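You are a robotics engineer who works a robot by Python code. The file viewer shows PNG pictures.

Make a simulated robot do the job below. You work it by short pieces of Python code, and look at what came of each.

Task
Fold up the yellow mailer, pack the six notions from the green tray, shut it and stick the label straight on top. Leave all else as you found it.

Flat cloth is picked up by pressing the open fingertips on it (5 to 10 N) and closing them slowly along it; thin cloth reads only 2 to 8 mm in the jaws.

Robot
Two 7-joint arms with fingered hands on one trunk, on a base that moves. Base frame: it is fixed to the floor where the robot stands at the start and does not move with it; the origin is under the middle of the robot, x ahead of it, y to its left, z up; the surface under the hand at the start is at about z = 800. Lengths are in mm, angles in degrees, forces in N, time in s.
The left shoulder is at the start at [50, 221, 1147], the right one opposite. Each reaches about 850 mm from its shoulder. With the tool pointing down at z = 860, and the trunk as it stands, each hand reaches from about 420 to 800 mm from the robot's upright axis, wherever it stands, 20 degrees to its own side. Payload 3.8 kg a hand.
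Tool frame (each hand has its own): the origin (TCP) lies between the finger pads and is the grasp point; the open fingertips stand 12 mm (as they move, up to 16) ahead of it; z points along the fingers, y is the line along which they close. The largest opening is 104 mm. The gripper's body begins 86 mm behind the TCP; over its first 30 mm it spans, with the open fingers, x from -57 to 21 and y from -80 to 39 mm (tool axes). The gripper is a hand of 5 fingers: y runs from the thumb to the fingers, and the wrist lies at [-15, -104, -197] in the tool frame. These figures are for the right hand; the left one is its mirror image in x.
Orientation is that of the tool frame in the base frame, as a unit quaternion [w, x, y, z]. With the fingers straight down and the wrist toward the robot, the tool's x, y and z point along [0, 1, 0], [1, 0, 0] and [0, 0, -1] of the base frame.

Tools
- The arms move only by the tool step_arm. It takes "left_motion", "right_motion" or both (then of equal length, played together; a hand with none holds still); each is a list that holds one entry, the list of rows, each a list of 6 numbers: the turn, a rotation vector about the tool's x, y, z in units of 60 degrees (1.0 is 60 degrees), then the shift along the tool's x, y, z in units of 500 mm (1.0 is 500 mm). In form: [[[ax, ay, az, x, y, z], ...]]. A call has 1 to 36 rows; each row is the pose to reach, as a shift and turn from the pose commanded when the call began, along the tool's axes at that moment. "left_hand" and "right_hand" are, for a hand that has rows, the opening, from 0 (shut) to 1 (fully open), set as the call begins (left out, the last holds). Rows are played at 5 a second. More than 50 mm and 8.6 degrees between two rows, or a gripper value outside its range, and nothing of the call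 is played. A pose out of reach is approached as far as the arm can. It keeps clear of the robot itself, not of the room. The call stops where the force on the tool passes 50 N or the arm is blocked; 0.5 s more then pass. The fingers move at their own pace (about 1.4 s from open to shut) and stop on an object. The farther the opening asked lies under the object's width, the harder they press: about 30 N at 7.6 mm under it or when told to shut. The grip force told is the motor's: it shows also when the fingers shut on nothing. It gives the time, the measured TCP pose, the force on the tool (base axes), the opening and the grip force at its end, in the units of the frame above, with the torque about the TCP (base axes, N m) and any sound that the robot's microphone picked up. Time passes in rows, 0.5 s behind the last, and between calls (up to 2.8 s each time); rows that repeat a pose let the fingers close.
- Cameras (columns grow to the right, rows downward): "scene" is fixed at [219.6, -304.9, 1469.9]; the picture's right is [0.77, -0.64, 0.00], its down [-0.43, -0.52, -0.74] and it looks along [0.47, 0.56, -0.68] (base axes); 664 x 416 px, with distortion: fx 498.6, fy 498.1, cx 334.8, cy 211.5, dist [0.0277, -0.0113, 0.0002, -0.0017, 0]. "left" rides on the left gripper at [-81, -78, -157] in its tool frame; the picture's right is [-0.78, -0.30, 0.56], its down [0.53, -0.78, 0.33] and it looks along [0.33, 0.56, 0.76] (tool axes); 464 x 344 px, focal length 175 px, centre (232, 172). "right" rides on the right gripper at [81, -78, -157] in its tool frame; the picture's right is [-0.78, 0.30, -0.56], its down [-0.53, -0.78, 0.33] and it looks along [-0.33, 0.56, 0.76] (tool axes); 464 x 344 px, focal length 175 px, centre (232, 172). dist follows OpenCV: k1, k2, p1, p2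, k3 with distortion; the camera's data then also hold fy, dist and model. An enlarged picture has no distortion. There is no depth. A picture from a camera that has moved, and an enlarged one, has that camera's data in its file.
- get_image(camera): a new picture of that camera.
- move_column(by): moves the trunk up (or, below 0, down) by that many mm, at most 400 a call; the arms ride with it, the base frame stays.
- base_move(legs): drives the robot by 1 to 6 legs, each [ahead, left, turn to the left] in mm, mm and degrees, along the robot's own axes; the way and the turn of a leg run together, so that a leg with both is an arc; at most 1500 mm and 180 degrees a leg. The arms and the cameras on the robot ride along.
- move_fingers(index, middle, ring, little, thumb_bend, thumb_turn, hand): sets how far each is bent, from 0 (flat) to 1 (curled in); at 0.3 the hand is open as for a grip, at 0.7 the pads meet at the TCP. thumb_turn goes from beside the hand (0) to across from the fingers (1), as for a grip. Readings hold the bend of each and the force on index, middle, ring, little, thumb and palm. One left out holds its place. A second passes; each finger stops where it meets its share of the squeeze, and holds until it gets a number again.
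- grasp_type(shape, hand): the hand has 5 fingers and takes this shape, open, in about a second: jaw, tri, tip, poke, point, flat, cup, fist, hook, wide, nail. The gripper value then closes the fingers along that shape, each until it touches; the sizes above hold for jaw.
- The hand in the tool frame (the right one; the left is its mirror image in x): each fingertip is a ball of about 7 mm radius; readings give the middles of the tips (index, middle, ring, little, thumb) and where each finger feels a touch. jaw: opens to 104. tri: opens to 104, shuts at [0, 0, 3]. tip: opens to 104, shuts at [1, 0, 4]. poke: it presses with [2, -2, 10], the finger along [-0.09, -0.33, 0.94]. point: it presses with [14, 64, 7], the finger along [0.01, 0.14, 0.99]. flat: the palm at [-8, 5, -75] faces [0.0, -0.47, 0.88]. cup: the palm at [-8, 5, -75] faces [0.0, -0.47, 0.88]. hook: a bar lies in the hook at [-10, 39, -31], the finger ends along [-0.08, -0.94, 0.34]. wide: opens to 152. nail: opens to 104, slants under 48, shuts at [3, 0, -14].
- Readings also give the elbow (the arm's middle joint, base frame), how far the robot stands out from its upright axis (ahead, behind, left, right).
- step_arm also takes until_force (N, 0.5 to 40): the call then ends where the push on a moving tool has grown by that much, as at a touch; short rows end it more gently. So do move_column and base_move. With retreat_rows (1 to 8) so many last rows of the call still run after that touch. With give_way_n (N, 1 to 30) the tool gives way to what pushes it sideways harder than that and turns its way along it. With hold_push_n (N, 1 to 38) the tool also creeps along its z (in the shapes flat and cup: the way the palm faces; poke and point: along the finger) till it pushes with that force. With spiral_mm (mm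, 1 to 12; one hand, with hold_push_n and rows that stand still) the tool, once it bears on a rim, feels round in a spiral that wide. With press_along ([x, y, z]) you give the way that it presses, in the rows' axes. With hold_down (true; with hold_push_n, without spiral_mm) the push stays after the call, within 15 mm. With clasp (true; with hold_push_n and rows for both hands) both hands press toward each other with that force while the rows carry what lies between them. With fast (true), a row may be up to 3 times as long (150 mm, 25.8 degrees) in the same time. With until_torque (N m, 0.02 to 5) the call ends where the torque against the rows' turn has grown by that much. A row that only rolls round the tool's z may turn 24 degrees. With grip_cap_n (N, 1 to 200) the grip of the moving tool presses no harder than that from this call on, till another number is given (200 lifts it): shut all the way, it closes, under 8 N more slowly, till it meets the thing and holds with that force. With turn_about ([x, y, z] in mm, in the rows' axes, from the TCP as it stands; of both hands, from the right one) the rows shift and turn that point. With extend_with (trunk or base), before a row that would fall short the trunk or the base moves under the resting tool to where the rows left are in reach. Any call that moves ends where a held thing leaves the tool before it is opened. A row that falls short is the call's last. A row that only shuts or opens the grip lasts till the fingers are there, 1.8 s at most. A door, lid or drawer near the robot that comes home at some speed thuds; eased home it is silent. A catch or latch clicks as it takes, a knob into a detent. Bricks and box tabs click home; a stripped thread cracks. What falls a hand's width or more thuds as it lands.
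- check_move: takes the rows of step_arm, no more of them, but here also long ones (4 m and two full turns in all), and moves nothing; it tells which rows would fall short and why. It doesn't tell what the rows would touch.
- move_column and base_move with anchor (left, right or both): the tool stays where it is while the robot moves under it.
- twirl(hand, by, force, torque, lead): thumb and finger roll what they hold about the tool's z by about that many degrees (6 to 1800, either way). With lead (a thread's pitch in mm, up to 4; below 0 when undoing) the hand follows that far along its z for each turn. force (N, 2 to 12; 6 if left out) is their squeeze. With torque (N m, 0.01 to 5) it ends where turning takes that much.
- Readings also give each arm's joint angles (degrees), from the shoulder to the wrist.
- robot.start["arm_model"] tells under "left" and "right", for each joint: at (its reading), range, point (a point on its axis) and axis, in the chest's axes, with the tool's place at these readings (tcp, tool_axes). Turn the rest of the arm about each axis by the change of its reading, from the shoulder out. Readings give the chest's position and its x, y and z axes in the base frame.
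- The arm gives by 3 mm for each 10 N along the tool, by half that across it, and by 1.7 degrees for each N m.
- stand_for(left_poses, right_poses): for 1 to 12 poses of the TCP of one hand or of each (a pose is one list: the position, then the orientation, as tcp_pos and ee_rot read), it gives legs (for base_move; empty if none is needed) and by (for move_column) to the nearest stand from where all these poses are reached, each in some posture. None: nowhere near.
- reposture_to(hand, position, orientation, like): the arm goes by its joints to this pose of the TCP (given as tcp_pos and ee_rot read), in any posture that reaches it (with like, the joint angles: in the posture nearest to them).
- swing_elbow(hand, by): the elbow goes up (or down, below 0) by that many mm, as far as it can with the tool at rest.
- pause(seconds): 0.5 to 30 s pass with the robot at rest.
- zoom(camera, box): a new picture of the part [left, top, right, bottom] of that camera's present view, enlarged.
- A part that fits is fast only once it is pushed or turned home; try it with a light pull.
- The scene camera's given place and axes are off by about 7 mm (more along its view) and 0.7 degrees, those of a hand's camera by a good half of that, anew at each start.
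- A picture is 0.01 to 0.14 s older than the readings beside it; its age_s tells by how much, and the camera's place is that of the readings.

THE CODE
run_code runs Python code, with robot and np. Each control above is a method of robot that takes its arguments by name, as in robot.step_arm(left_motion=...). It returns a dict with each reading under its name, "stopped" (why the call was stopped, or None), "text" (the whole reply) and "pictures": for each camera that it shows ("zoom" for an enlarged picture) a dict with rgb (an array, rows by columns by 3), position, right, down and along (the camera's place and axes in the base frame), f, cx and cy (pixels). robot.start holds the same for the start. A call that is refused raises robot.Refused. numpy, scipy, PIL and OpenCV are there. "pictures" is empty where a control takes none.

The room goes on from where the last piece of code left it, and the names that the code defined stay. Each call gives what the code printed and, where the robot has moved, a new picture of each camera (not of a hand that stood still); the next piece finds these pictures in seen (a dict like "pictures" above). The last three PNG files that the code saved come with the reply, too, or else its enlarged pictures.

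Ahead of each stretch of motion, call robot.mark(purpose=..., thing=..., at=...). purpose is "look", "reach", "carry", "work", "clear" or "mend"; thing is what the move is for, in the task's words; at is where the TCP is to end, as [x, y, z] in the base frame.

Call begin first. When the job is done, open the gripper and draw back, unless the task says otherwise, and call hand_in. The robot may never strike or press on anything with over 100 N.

Request:
begin()

```text
The code runs in /workdir/runs/start0.
clock: 0.0
left_tcp_pos: [502.2, 327.2, 929.0]
left_ee_rot: [0.0, 0.708, 0.706, 0.0]
left_ft_force: [-0.4, -0.2, -0.1]
left_wrist_torque: [-0.02, 0.0, -0.01]
left_gripper_width: 103.6
left_grasp_force: 0.1
left_shape: jaw
left_bend: [0.3, 0.3, 0.3, 0.3, 0.3, 0.97]
left_finger forces: [0.0, 0.0, 0.1, 0.0, 0.1, 0.0]
left_fingertips: [[-5.6, 58.1, 3.2], [11.3, 58.8, 3.2], [28.4, 59.4, -0.3], [43.0, 57.0, -18.7], [0.4, -59.4, 2.3]]
left_joint angles: [22.8, 39.0, 4.5, 118.8, 37.7, -93.2, 14.5]
left_elbow: [134.4, 404.3, 933.9]
right_tcp_pos: [489.7, -163.8, 979.1]
right_ee_rot: [0.0, 0.707, 0.708, 0.0]
right_ft_force: [0.9, 0.4, 0.6]
right_wrist_torque: [0.0, 0.05, -0.02]
right_gripper_width: 103.5
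right_grasp_force: 0.1
right_shape: jaw
right_bend: [0.3, 0.3, 0.3, 0.3, 0.3, 0.97]
right_finger forces: [0.1, 0.0, 0.1, 0.0, 0.1, 0.1]
right_fingertips: [[6.1, 57.9, 3.4], [-11.7, 58.3, 3.4], [-28.5, 59.4, -0.2], [-42.6, 56.2, -19.5], [0.1, -58.5, 1.4]]
right_joint angles: [37.2, 10.3, -12.0, 125.2, 9.2, -115.1, 17.4]
right_elbow: [216.5, -268.0, 906.7]
trunk travel left (down, up): [-225.0, 231.0]
robot x, y, heading: [-1.9, 4.1, -0.1]
stands out: [578.0, 316.0, 480.0, 324.0]
chest position: [12.8, -0.2, 1151.7]
chest axes: [[0.99, 0.0, -0.1411], [0.0, 1.0, -0.0001], [0.1411, 0.0001, 0.99]]
at 0 s; pictures: scene, right, left
```

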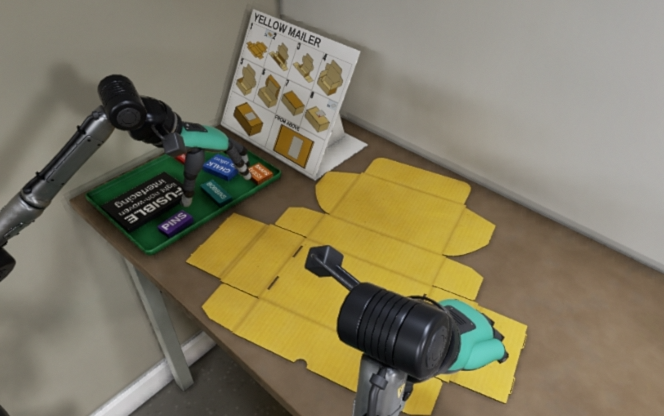

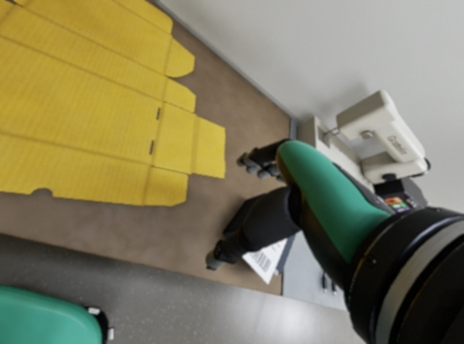

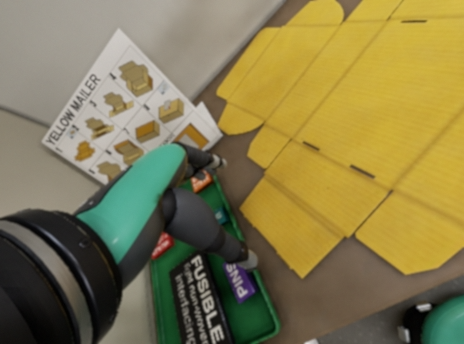

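```python
import pickle
from PIL import Image
print(robot.start.keys())
for k,v in robot.start['pictures'].items(): print(k,{a:b for a,b in v.items() if a!='rgb'})
print(robot.start['arm_model'])
z=robot.zoom(camera='scene',box=[210,0,380,190])
print(z['text'])
z=robot.zoom(camera='scene',box=[80,130,290,265])
z=robot.zoom(camera='scene',box=[170,140,540,416])
```

```text
dict_keys(['stopped', 'text', 'clock', 'left_tcp_pos', 'left_ee_rot', 'left_ft_force', 'left_wrist_torque', 'left_gripper_width', 'left_grasp_force', 'left_shape', 'left_bend', 'left_finger forces', 'left_fingertips', 'left_joint angles', 'left_elbow', 'right_tcp_pos', 'right_ee_rot', 'right_ft_force', 'right_wrist_torque', 'right_gripper_width', 'right_grasp_force', 'right_shape', 'right_bend', 'right_finger forces', 'right_fingertips', 'right_joint angles', 'right_elbow', 'trunk travel left (down, up)', 'robot x, y, heading', 'stands out', 'chest position', 'chest axes', 'pictures', 'arm_model'])
scene {'position': array([ 219.6, -304.9, 1469.9]), 'right': array([ 0.7662, -0.6426,  0.    ]), 'down': array([-0.434 , -0.5175, -0.7374]), 'along': array([ 0.4739,  0.565 , -0.6754]), 'f': 498.6, 'cx': 334.8, 'cy': 211.5, 'fy': 498.1, 'dist': array([ 0.0277, -0.0113,  0.0002, -0.0017,  0.    ]), 'model': 'radial', 'age_s': 0.046}
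right {'position': array([ 412.2,  -83.7, 1136.5]), 'right': array([ 0.2972, -0.7756,  0.5569]), 'down': array([-0.7766, -0.5357, -0.3317]), 'along': array([ 0.5556, -0.3339, -0.7615]), 'f': 175.0, 'cx': 232.0, 'cy': 172.0, 'age_s': 0.025}
left {'position': array([ 423. ,  244.8, 1084.5]), 'right': array([-0.2968, -0.7757, -0.5569]), 'down': array([-0.7765,  0.5355, -0.332 ]), 'along': array([ 0.5558,  0.334 , -0.7613]), 'f': 175.0, 'cx': 232.0, 'cy': 172.0, 'age_s': 0.029}
{'left': {'at': [22.82, 38.98, 4.5, 118.79, 37.66, -93.17, 14.47], 'range': [[-66.0, 170.0], [-23.0, 147.0], [-147.0, 147.0], [2.0, 144.0], [-164.0, 164.0], [-115.0, 115.0], [-172.0, 172.0]], 'point': [[39.7, 152.0, 0.2], [39.7, 221.0, 0.2], [66.1, 276.1, -62.5], [154.4, 406.5, -196.2], [242.5, 397.5, -132.6], [386.0, 341.9, 28.8], [424.9, 341.9, -10.0]], 'axis': [[0.0, -1.0, -0.0001], [0.9217, 0.0, 0.388], [-0.3016, -0.6291, 0.7164], [0.3157, -0.7749, -0.5476], [-0.6432, 0.2496, -0.7239], [-0.1764, -0.9683, -0.1771], [-0.7084, -0.0001, 0.7058]], 'slides': [False, False, False, False, False, False, False], 'tcp': [517.2, 326.9, -151.7], 'tool_axes': [[0.0, 1.0, 0.0001], [0.99, 0.0, 0.141], [0.141, 0.0001, -0.99]]}, 'right': {'at': [37.24, 10.31, -12.03, 125.24, 9.2, -115.05, 17.39], 'range': [[-66.0, 170.0], [-23.0, 147.0], [-147.0, 147.0], [2.0, 144.0], [-164.0, 164.0], [-115.0, 115.0], [-172.0, 172.0]], 'point': [[39.7, -152.1, 0.2], [39.7, -221.2, 0.2], [91.9, -236.9, -68.4], [237.3, -267.4, -211.8], [298.0, -239.8, -125.5], [367.3, -179.4, 77.7], [406.2, -179.4, 38.8]], 'axis': [[0.0, -1.0, -0.0001], [-0.796, 0.0, -0.6053], [0.5955, -0.179, -0.7831], [0.0599, -0.9622, 0.2655], [0.3106, 0.2708, 0.9112], [0.2108, -0.9543, 0.2117], [0.7081, -0.0002, -0.7061]], 'slides': [False, False, False, False, False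, False, False], 'tcp': [498.4, -164.4, -102.9], 'tool_axes': [[0.0002, 1.0, -0.0001], [0.9901, -0.0002, 0.1406], [0.1406, -0.0001, -0.9901]]}}
2.19 times; it has an f, cx and cy of its own
at 0 s; pictures: 002_zoom.png, 003_zoom.png, 004_zoom.png
```

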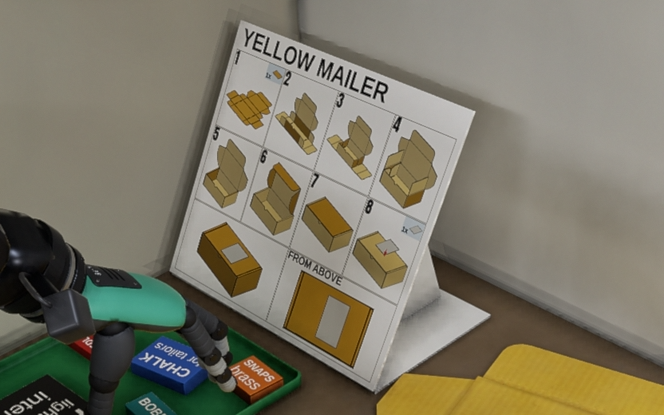

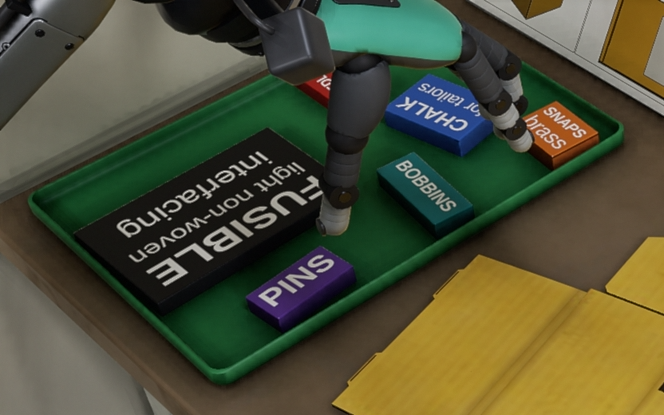

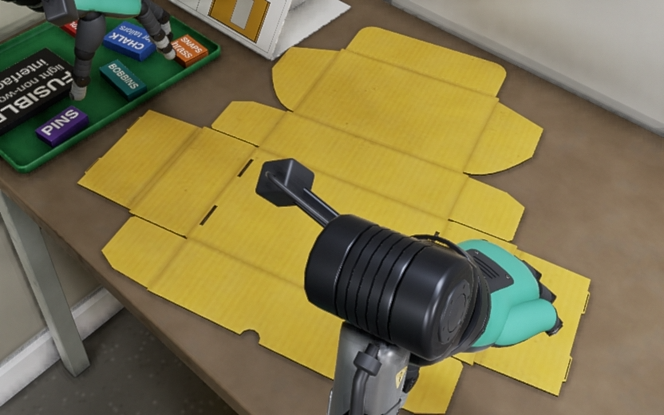

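```python
import cv2
z=robot.zoom(camera='scene',box=[225,20,325,90])
Image.fromarray(z['pictures']['zoom']['rgb']).resize((1328,832),Image.LANCZOS).save('a.png')
z=robot.zoom(camera='scene',box=[265,40,365,110])
Image.fromarray(z['pictures']['zoom']['rgb']).resize((1328,832),Image.LANCZOS).save('b.png')
z=robot.zoom(camera='scene',box=[215,60,355,175])
Image.fromarray(z['pictures']['zoom']['rgb']).resize((1328,832),Image.LANCZOS).save('c.png')
```

```text
at 0 s; pictures: a.png, b.png, c.png
```

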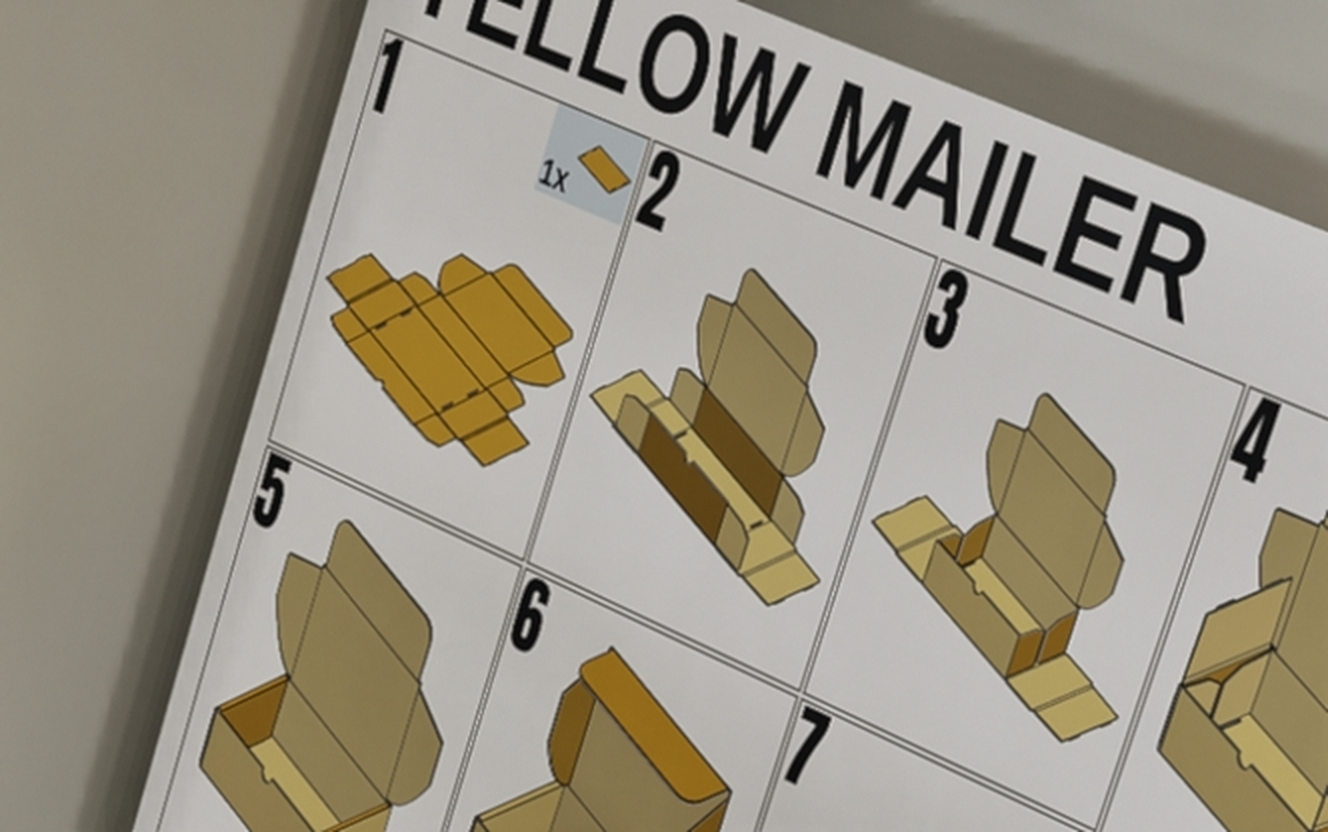

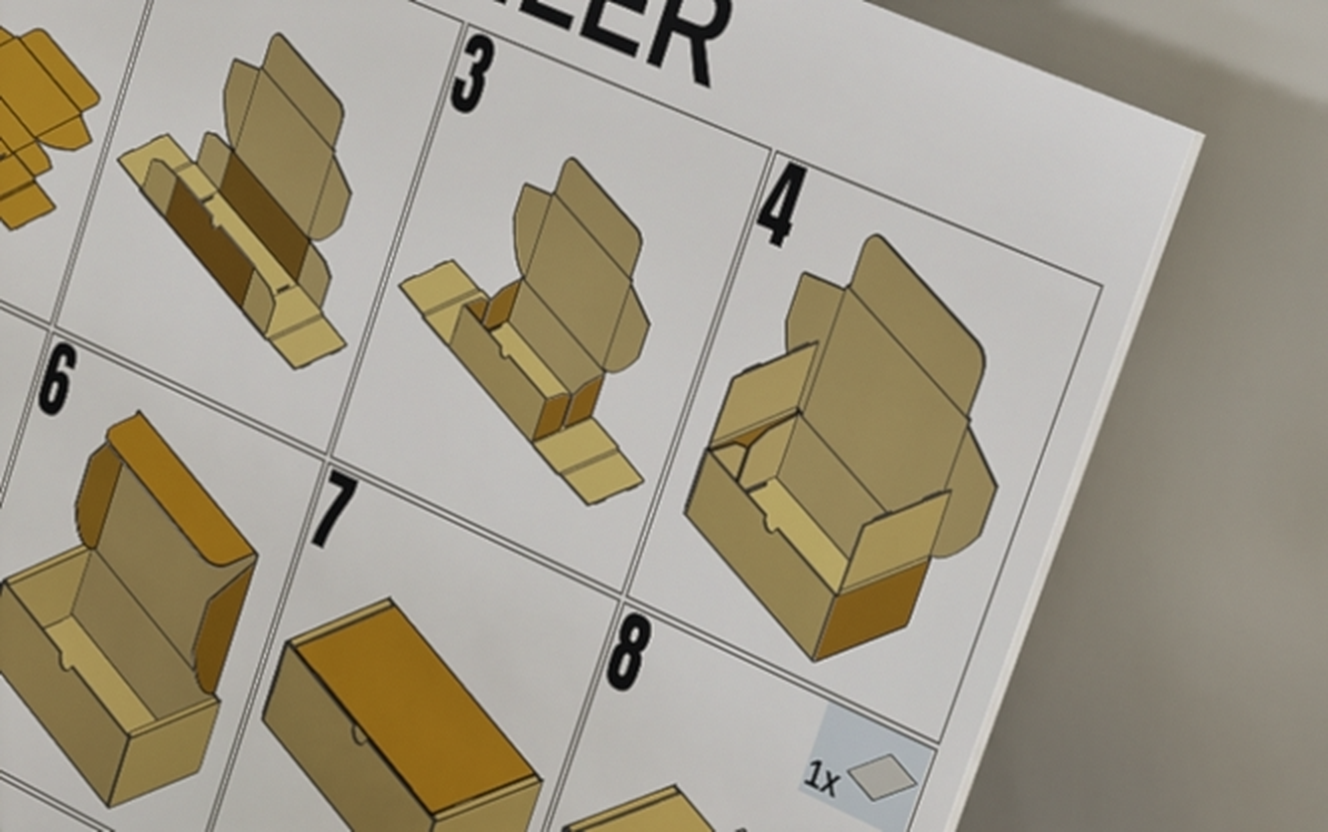

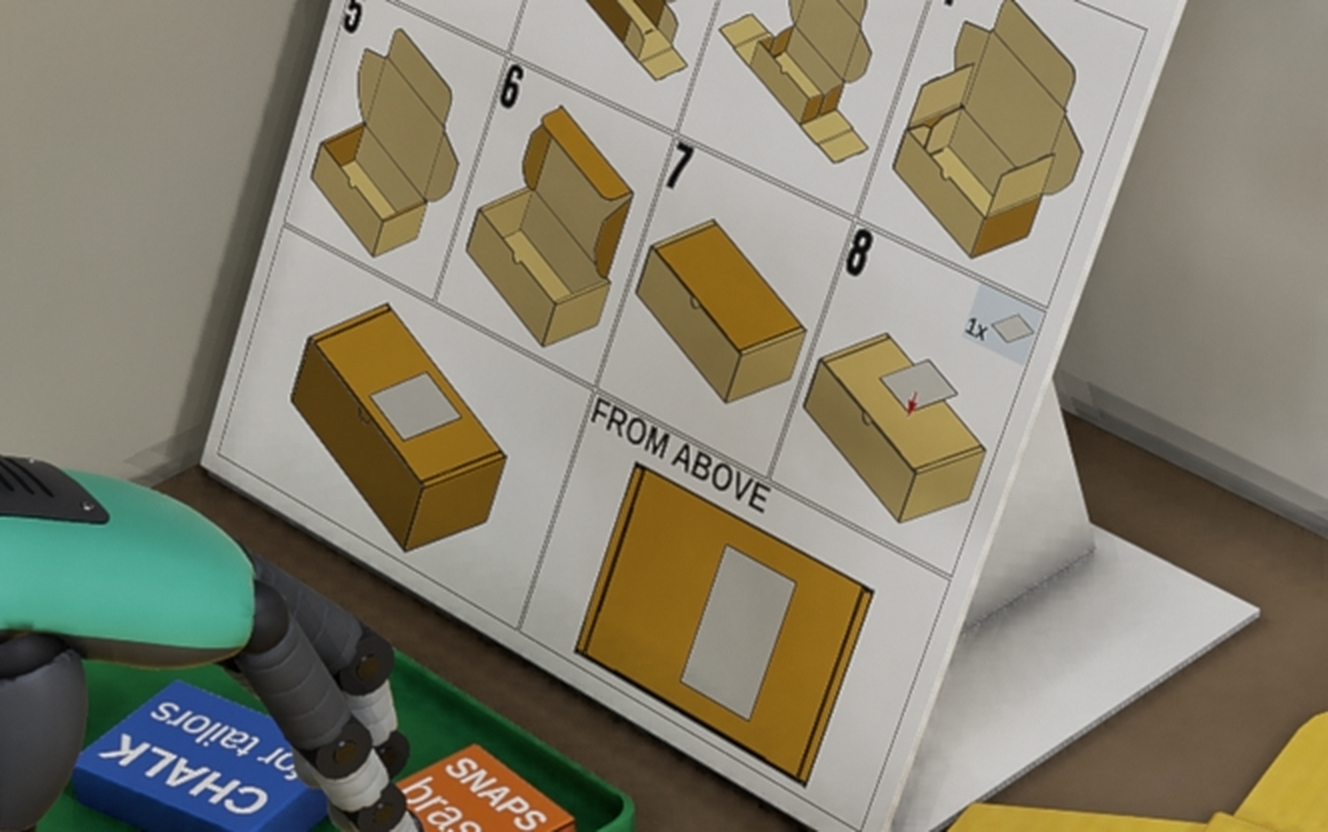

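```python
z=robot.zoom(camera='right',box=[180,180,340,310])
z=robot.zoom(camera='right',box=[0,0,300,230])
z=robot.zoom(camera='left',box=[200,0,464,290])
```

```text
at 0 s; pictures: 008_zoom.png, 009_zoom.png, 010_zoom.png
```

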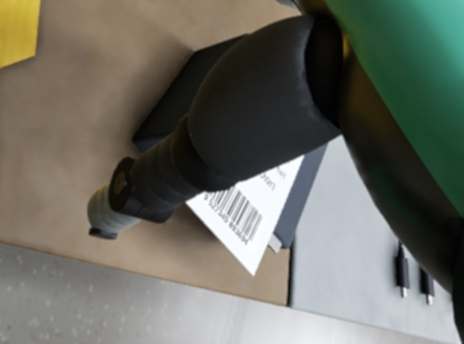

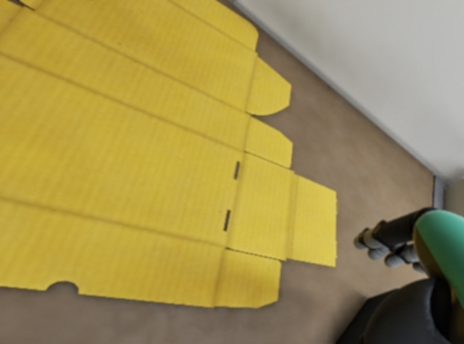

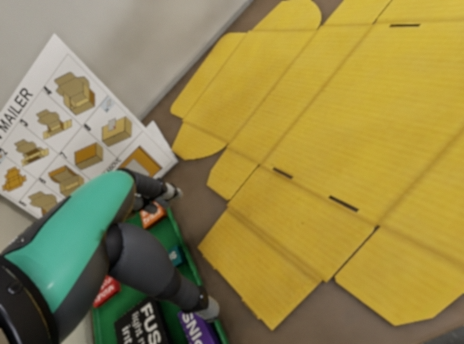

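```python
from scipy.spatial.transform import Rotation as Rot
def proj(c,P):
    P=np.asarray(P,float); d=P-np.array(c['position'])
    x=d@np.array(c['right']); y=d@np.array(c['down']); z=d@np.array(c['along'])
    z=np.where(z<1e-3,np.nan,z)
    x=x/z;y=y/z
    if c.get('dist') is not None:
        k1,k2,p1,p2,k3=c['dist']; r2=x*x+y*y
        s=1+k1*r2+k2*r2*r2+k3*r2**3
        x,y=x*s+2*p1*x*y+p2*(r2+2*x*x), y*s+p1*(r2+2*y*y)+2*p2*x*y
    return np.stack([c['f']*x+c['cx'],c.get('fy',c['f'])*y+c['cy']],-1)
def ray(c,u,v):
    x=(u-c['cx'])/c['f'];y=(v-c['cy'])/c.get('fy',c['f'])
    if c.get('dist') is not None:
        K=np.array([[c['f'],0,c['cx']],[0,c['fy'],c['cy']],[0,0,1]])
        x,y=cv2.undistortPoints(np.array([[[u,v]]],float),K,np.array(c['dist']))[0,0]
    d=x*np.array(c['right'])+y*np.array(c['down'])+np.array(c['along'])
    return np.array(c['position'],float),d/np.linalg.norm(d)
def hit(c,u,v,z=800,ax=2):
    o,d=ray(c,u,v); return o+d*(z-o[ax])/d[ax]
def tri(*obs):
    A=np.zeros((3,3));b=np.zeros(3)
    for c,u,v in obs:
        o,d=ray(c,u,v);M=np.eye(3)-np.outer(d,d);A+=M;b+=M@o
    p=np.linalg.solve(A,b)
    return p,[round(float(np.linalg.norm(np.cross(p-ray(*ob)[0],ray(*ob)[1]))),1) for ob in obs]
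def top(c,x0,x1,y0,y1,z=800,s=2,grid=50):
    xs=np.arange(x1,x0,-1/s);ys=np.arange(y1,y0,-1/s)
    X,Y=np.meshgrid(xs,ys,indexing='ij')
    uv=np.nan_to_num(proj(c,np.stack([X,Y,np.full_like(X,z)],-1)),nan=-99).astype(np.float32)
    im=cv2.remap(np.ascontiguousarray(c['rgb']),uv[...,0],uv[...,1],cv2.INTER_CUBIC)
    if grid:
        o=im.copy()
        for x in np.arange(np.ceil(x0/grid)*grid,x1,grid):
            r=int(round((x1-x)*s));cv2.line(o,(0,r),(im.shape[1],r),(0,0,255),1);cv2.putText(im,str(int(x)),(2,r-2),0,0.45,(255,255,255),1);cv2.putText(o,str(int(x)),(2,r-2),0,0.45,(255,255,255),1)
        for y in np.arange(np.ceil(y0/grid)*grid,y1,grid):
            q=int(round((y1-y)*s));cv2.line(o,(q,0),(q,im.shape[0]),(0,0,255),1);cv2.putText(im,str(int(y)),(q+2,12),0,0.45,(255,255,255),1);cv2.putText(o,str(int(y)),(q+2,12),0,0.45,(255,255,255),1)
        im=cv2.addWeighted(im,0.7,o,0.3,0)
    return im
def save(im,n): Image.fromarray(im).save(n)
S0=robot.start['pictures']
for k in S0: save(top(S0[k],300,950,-500,600,z=802,s=1.3),k+'_top.png')
```

```text
at 0 s; pictures: scene_top.png, right_top.png, left_top.png
```

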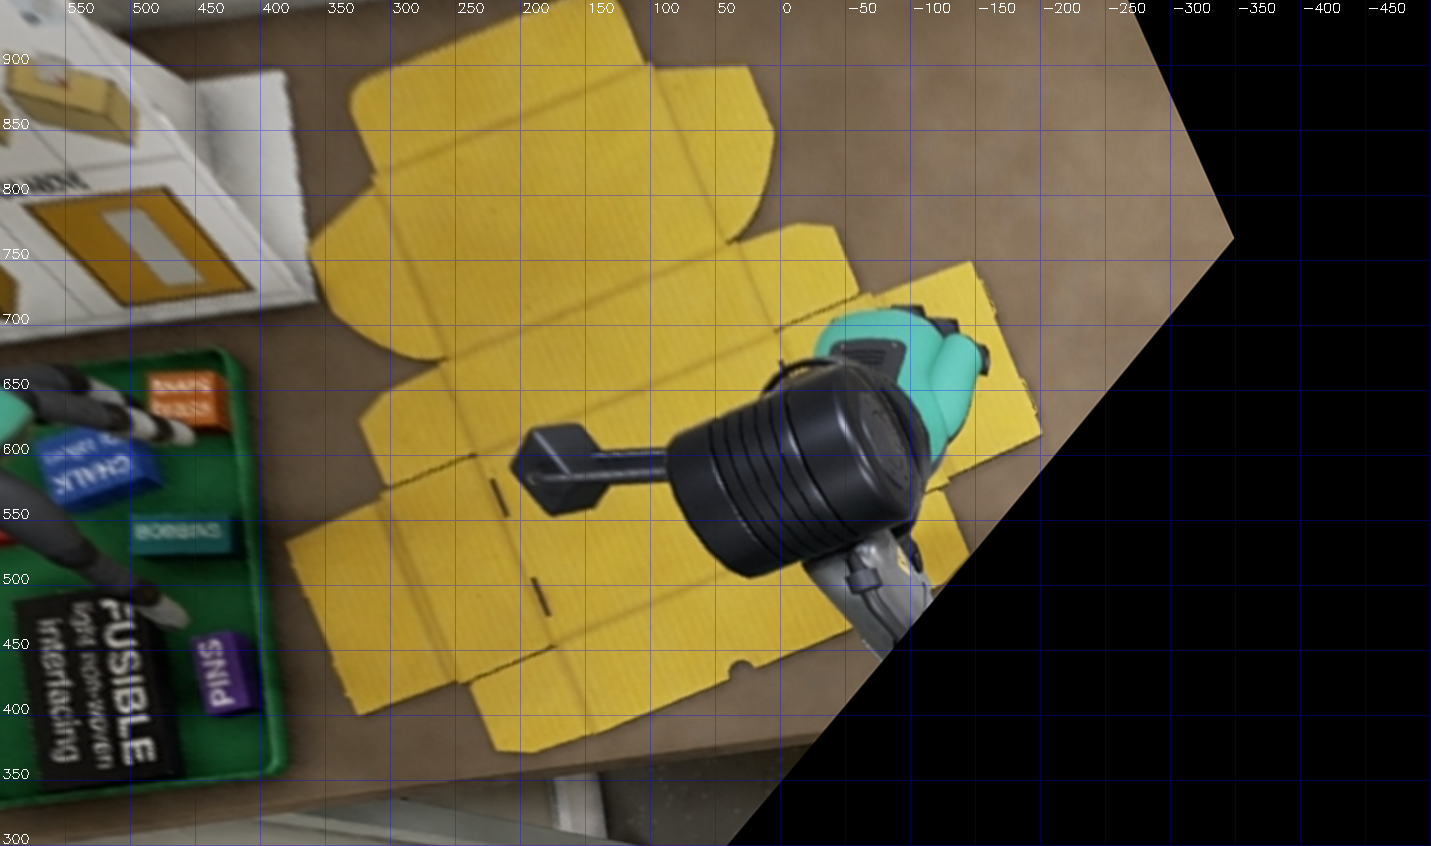

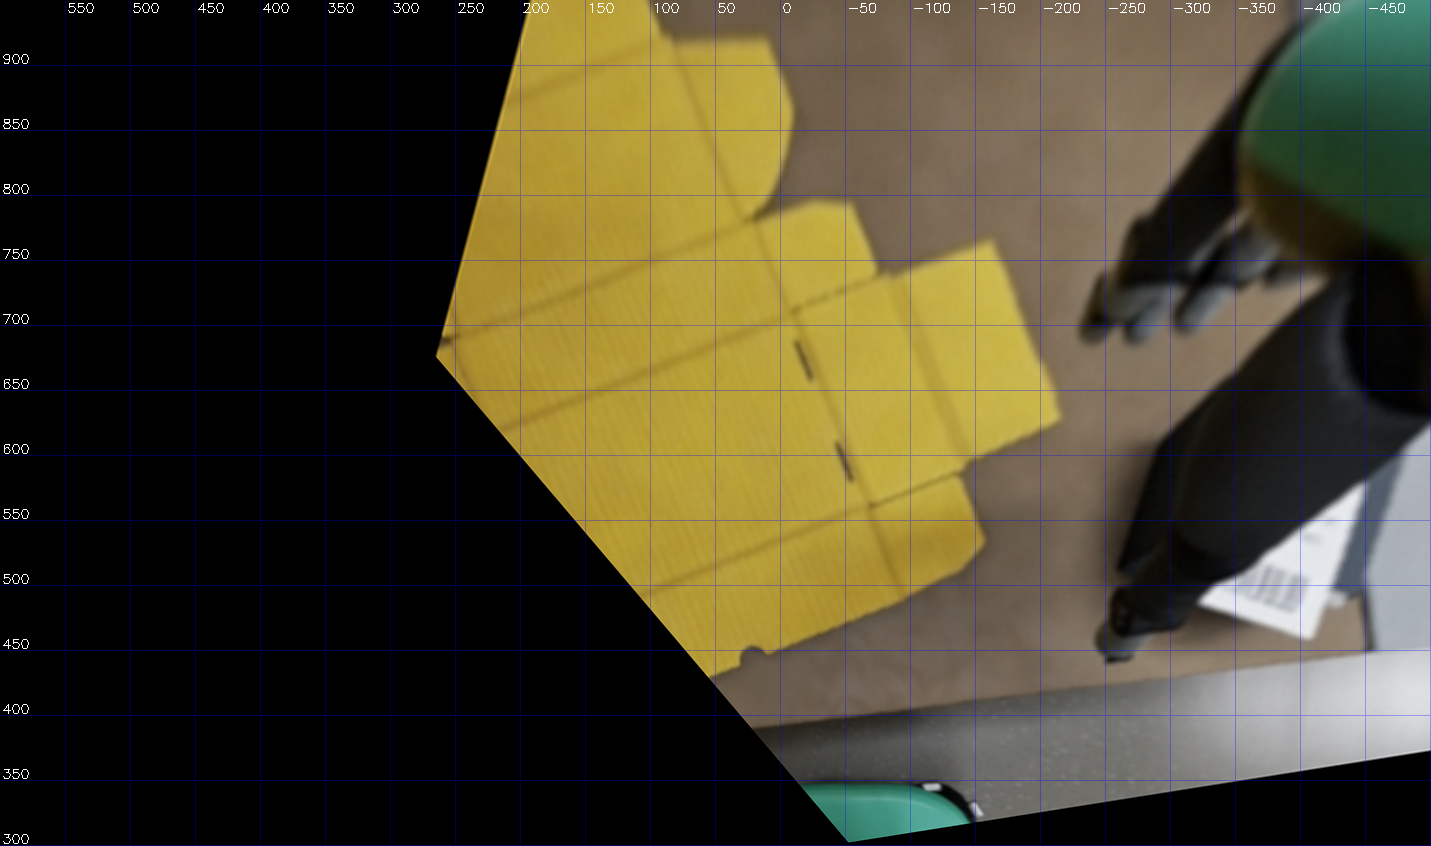

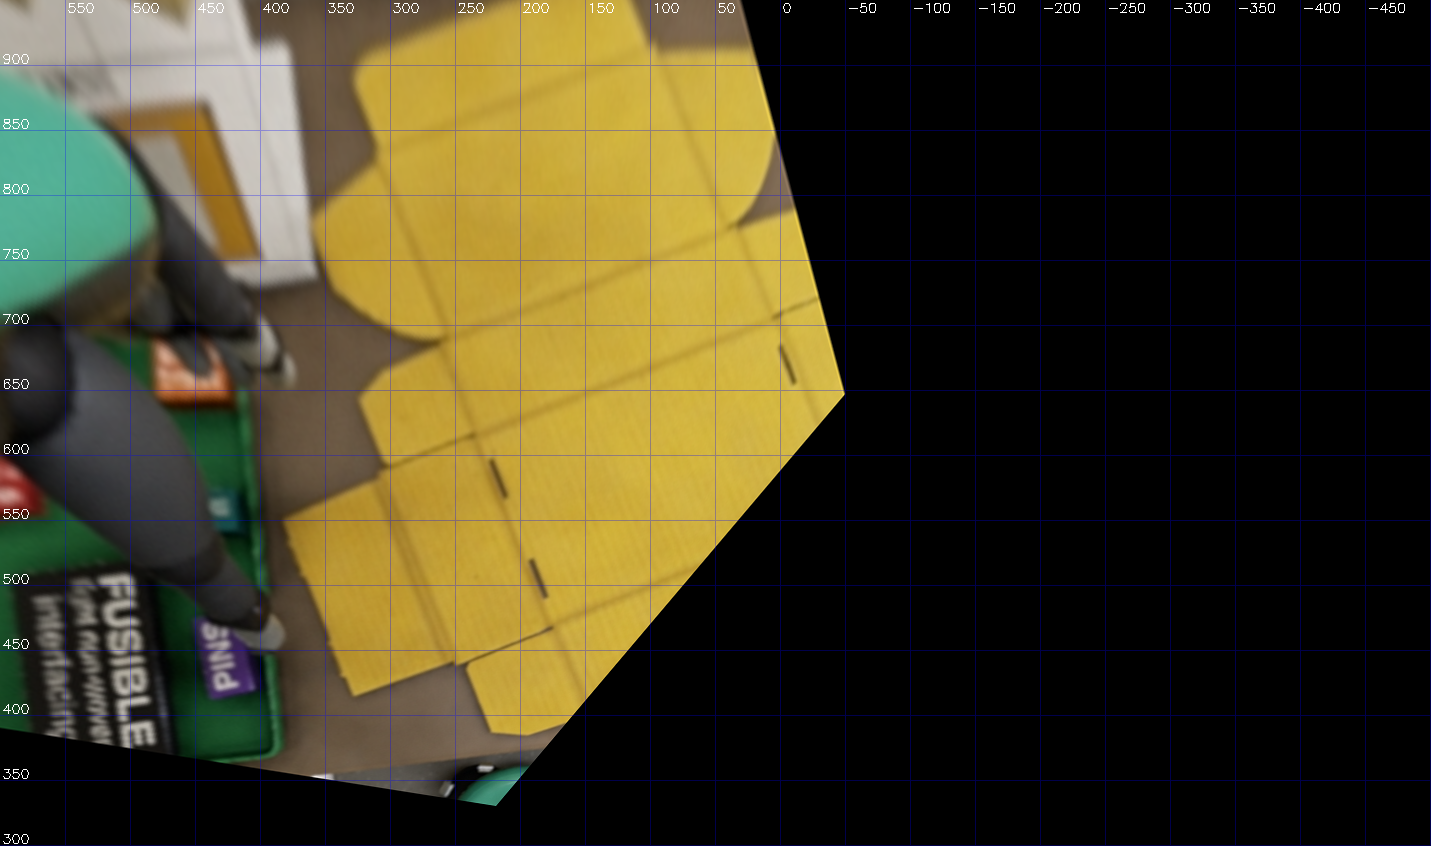

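```python
def Z(cam,box):
    return robot.zoom(camera=cam,box=[int(round(b)) for b in box])['pictures']['zoom']
z=Z('scene',[170,200,280,270]);print({a:b for a,b in z.items() if a!='rgb'},z['rgb'].shape)
save(cv2.resize(z['rgb'],None,fx=2,fy=2,interpolation=cv2.INTER_CUBIC),'a.png')
z=Z('scene',[190,280,320,370]);print({a:b for a,b in z.items() if a!='rgb'},z['rgb'].shape)
save(cv2.resize(z['rgb'],None,fx=2,fy=2,interpolation=cv2.INTER_CUBIC),'b.png')
z=Z('left',[230,150,400,285]);print({a:b for a,b in z.items() if a!='rgb'},z['rgb'].shape)
save(cv2.resize(z['rgb'],None,fx=2,fy=2,interpolation=cv2.INTER_CUBIC),'c.png')
```

```text
{'position': array([ 219.6, -304.9, 1469.9]), 'right': array([ 0.7662, -0.6426,  0.    ]), 'down': array([-0.434 , -0.5175, -0.7374]), 'along': array([ 0.4739,  0.565 , -0.6754]), 'f': 2957.7, 'cx': 980.7, 'cy': 68.1, 'age_s': 0.046} (415, 664, 3)
{'position': array([ 219.6, -304.9, 1469.9]), 'right': array([ 0.7662, -0.6426,  0.    ]), 'down': array([-0.434 , -0.5175, -0.7374]), 'along': array([ 0.4739,  0.565 , -0.6754]), 'f': 2302.9, 'cx': 698.7, 'cy': -315.7, 'age_s': 0.046} (415, 664, 3)
{'position': array([ 423. ,  244.8, 1084.5]), 'right': array([-0.2968, -0.7757, -0.5569]), 'down': array([-0.7765,  0.5355, -0.332 ]), 'along': array([ 0.5558,  0.334 , -0.7613]), 'f': 445.9, 'cx': 20.5, 'cy': 56.1, 'age_s': 0.029} (344, 464, 3)
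at 0 s; pictures: a.png, b.png, c.png
```

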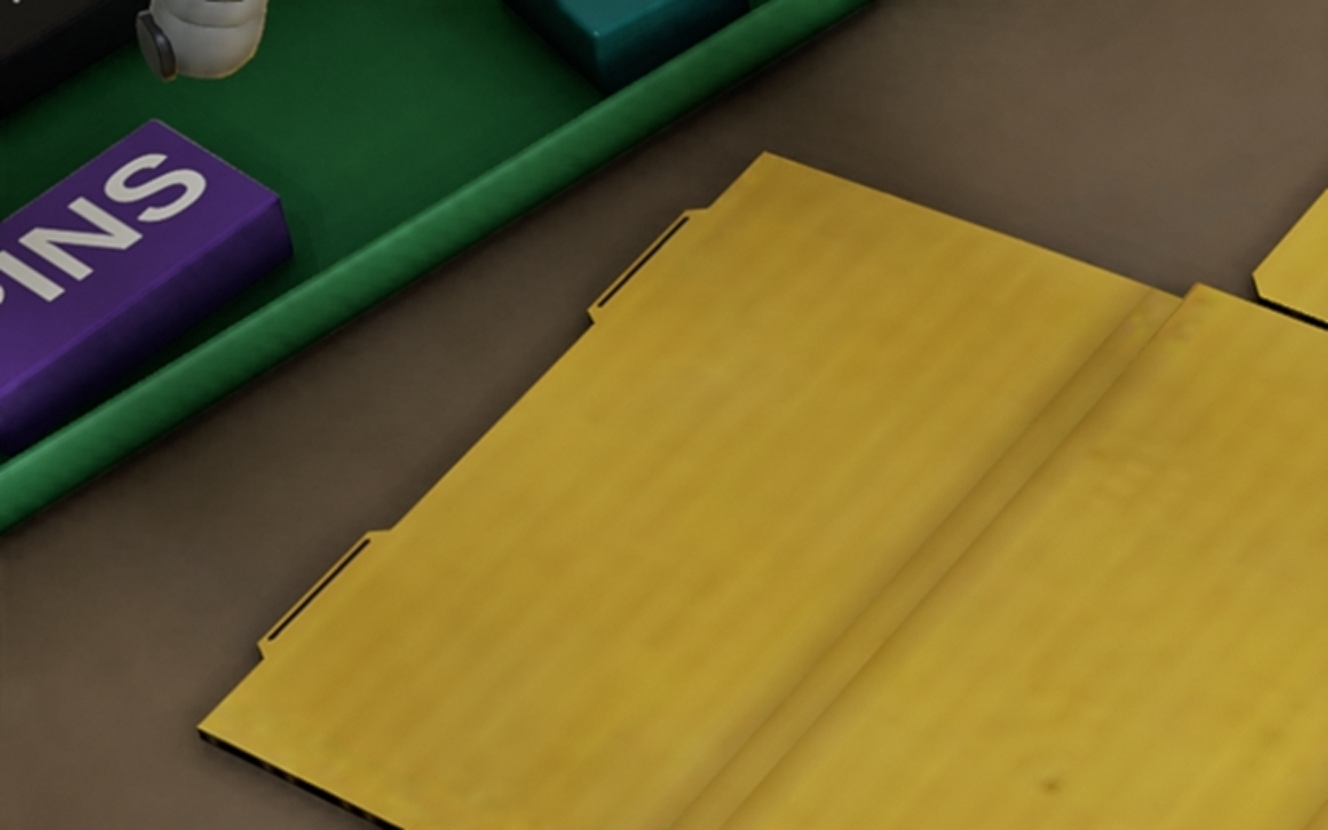

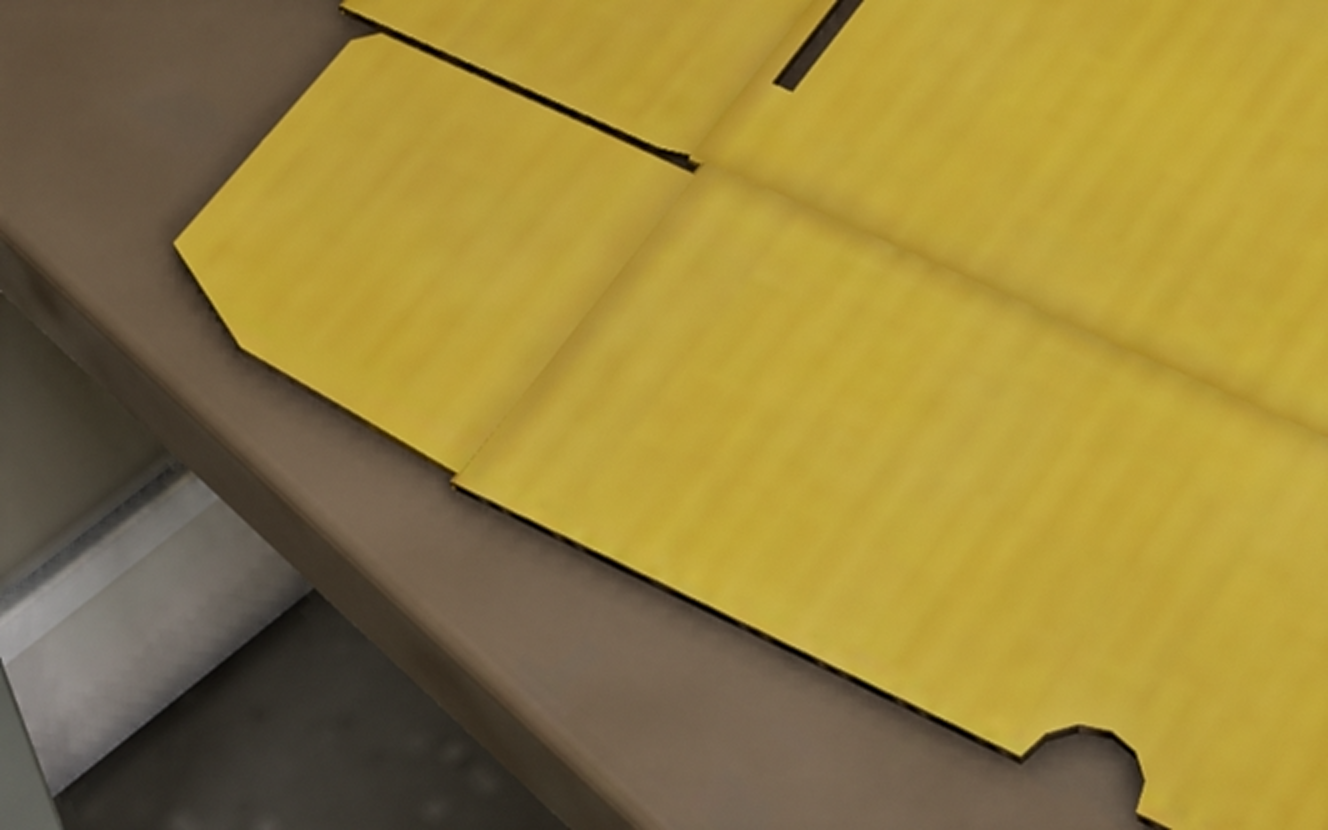

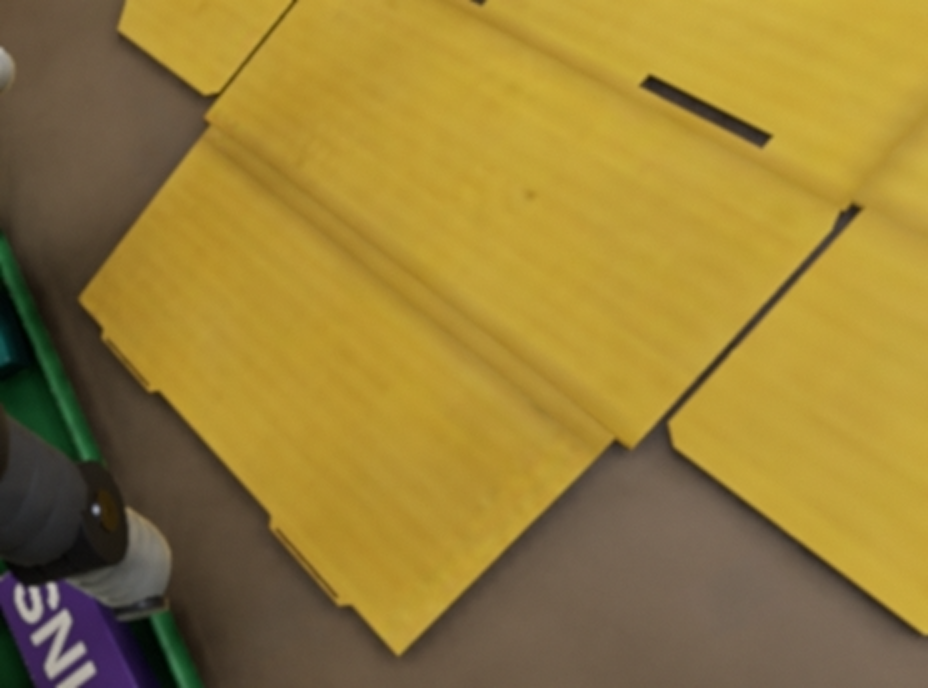

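```python
SZ={'scene':(664,416),'left':(464,344),'right':(464,344)}
def mosaic(cam,box=None,k=3):
    W,H=SZ[cam]; box=box or [0,0,W,H]
    tw,th=W/k,H/k; tiles=[]
    nx=int(np.ceil((box[2]-box[0]-tw)/(tw*0.9)))+1; ny=int(np.ceil((box[3]-box[1]-th)/(th*0.9)))+1
    for y in np.linspace(box[1],max(box[1],box[3]-th),max(ny,1)):
        for x in np.linspace(box[0],max(box[0],box[2]-tw),max(nx,1)):
            tiles.append(Z(cam,[x,y,min(W,x+tw),min(H,y+th)]))
    c=dict(tiles[0]); f=np.mean([t['f'] for t in tiles])
    lo=np.min([[-t['cx']/t['f'],-t['cy']/t['f']] for t in tiles],0)
    hi=np.max([[(t['rgb'].shape[1]-t['cx'])/t['f'],(t['rgb'].shape[0]-t['cy'])/t['f']] for t in tiles],0)
    cx,cy=-lo*f; w,h=((hi-lo)*f).astype(int)
    acc=np.zeros((h,w,3),np.float32);ws=np.zeros((h,w),np.float32)
    for t in tiles:
        s=f/t['f'];M=np.array([[s,0,cx-s*t['cx']+0.5*(s-1)],[0,s,cy-s*t['cy']+0.5*(s-1)]])
        hh,ww=t['rgb'].shape[:2]
        wt=np.minimum(np.minimum(np.arange(ww)+1,ww-np.arange(ww))[None,:],np.minimum(np.arange(hh)+1,hh-np.arange(hh))[:,None]).astype(np.float32)
        acc+=cv2.warpAffine(t['rgb'].astype(np.float32)*wt[...,None],M,(w,h));ws+=cv2.warpAffine(wt,M,(w,h))
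    c.update(rgb=np.clip(acc/np.maximum(ws,1e-6)[...,None],0,255).astype(np.uint8),f=f,cx=cx,cy=cy)
    return c
M0={k:mosaic(k,k=4) for k in SZ}
for k in M0: print(M0[k]['rgb'].shape,M0[k]['f'],M0[k]['cx'],M0[k]['cy'])
def topf(c,O,ang,x0,x1,y0,y1,z=802,s=2,grid=50):
    a=np.radians(ang);ex=np.array([np.cos(a),np.sin(a),0]);ey=np.array([-np.sin(a),np.cos(a),0])
    c2=dict(c);R=np.array([ex,ey,[0,0,1]])
    c2['position']=R@(np.array(c['position'])-np.array([O[0],O[1],0]))
    for k in('right','down','along'):c2[k]=R@np.array(c[k])
    return top(c2,x0,x1,y0,y1,z,s,grid)
save(topf(M0['scene'],[580,88],21.6,-170,400,-310,310,s=2),'a.png')
save(topf(M0['left'],[590,88],21.6,-170,400,-310,310,s=2),'b.png')
save(topf(M0['right'],[590,80],21.6,-170,400,-310,310,s=2),'c.png')
```

```text
(1657, 2639, 3) 1992.9720000000002 1327.549118195489 842.7658317139137
(1376, 1855, 3) 700.0 927.9999999999999 688.0
(1376, 1855, 3) 700.0 927.9999999999999 688.0
at 0 s; pictures: a.png, b.png, c.png
```

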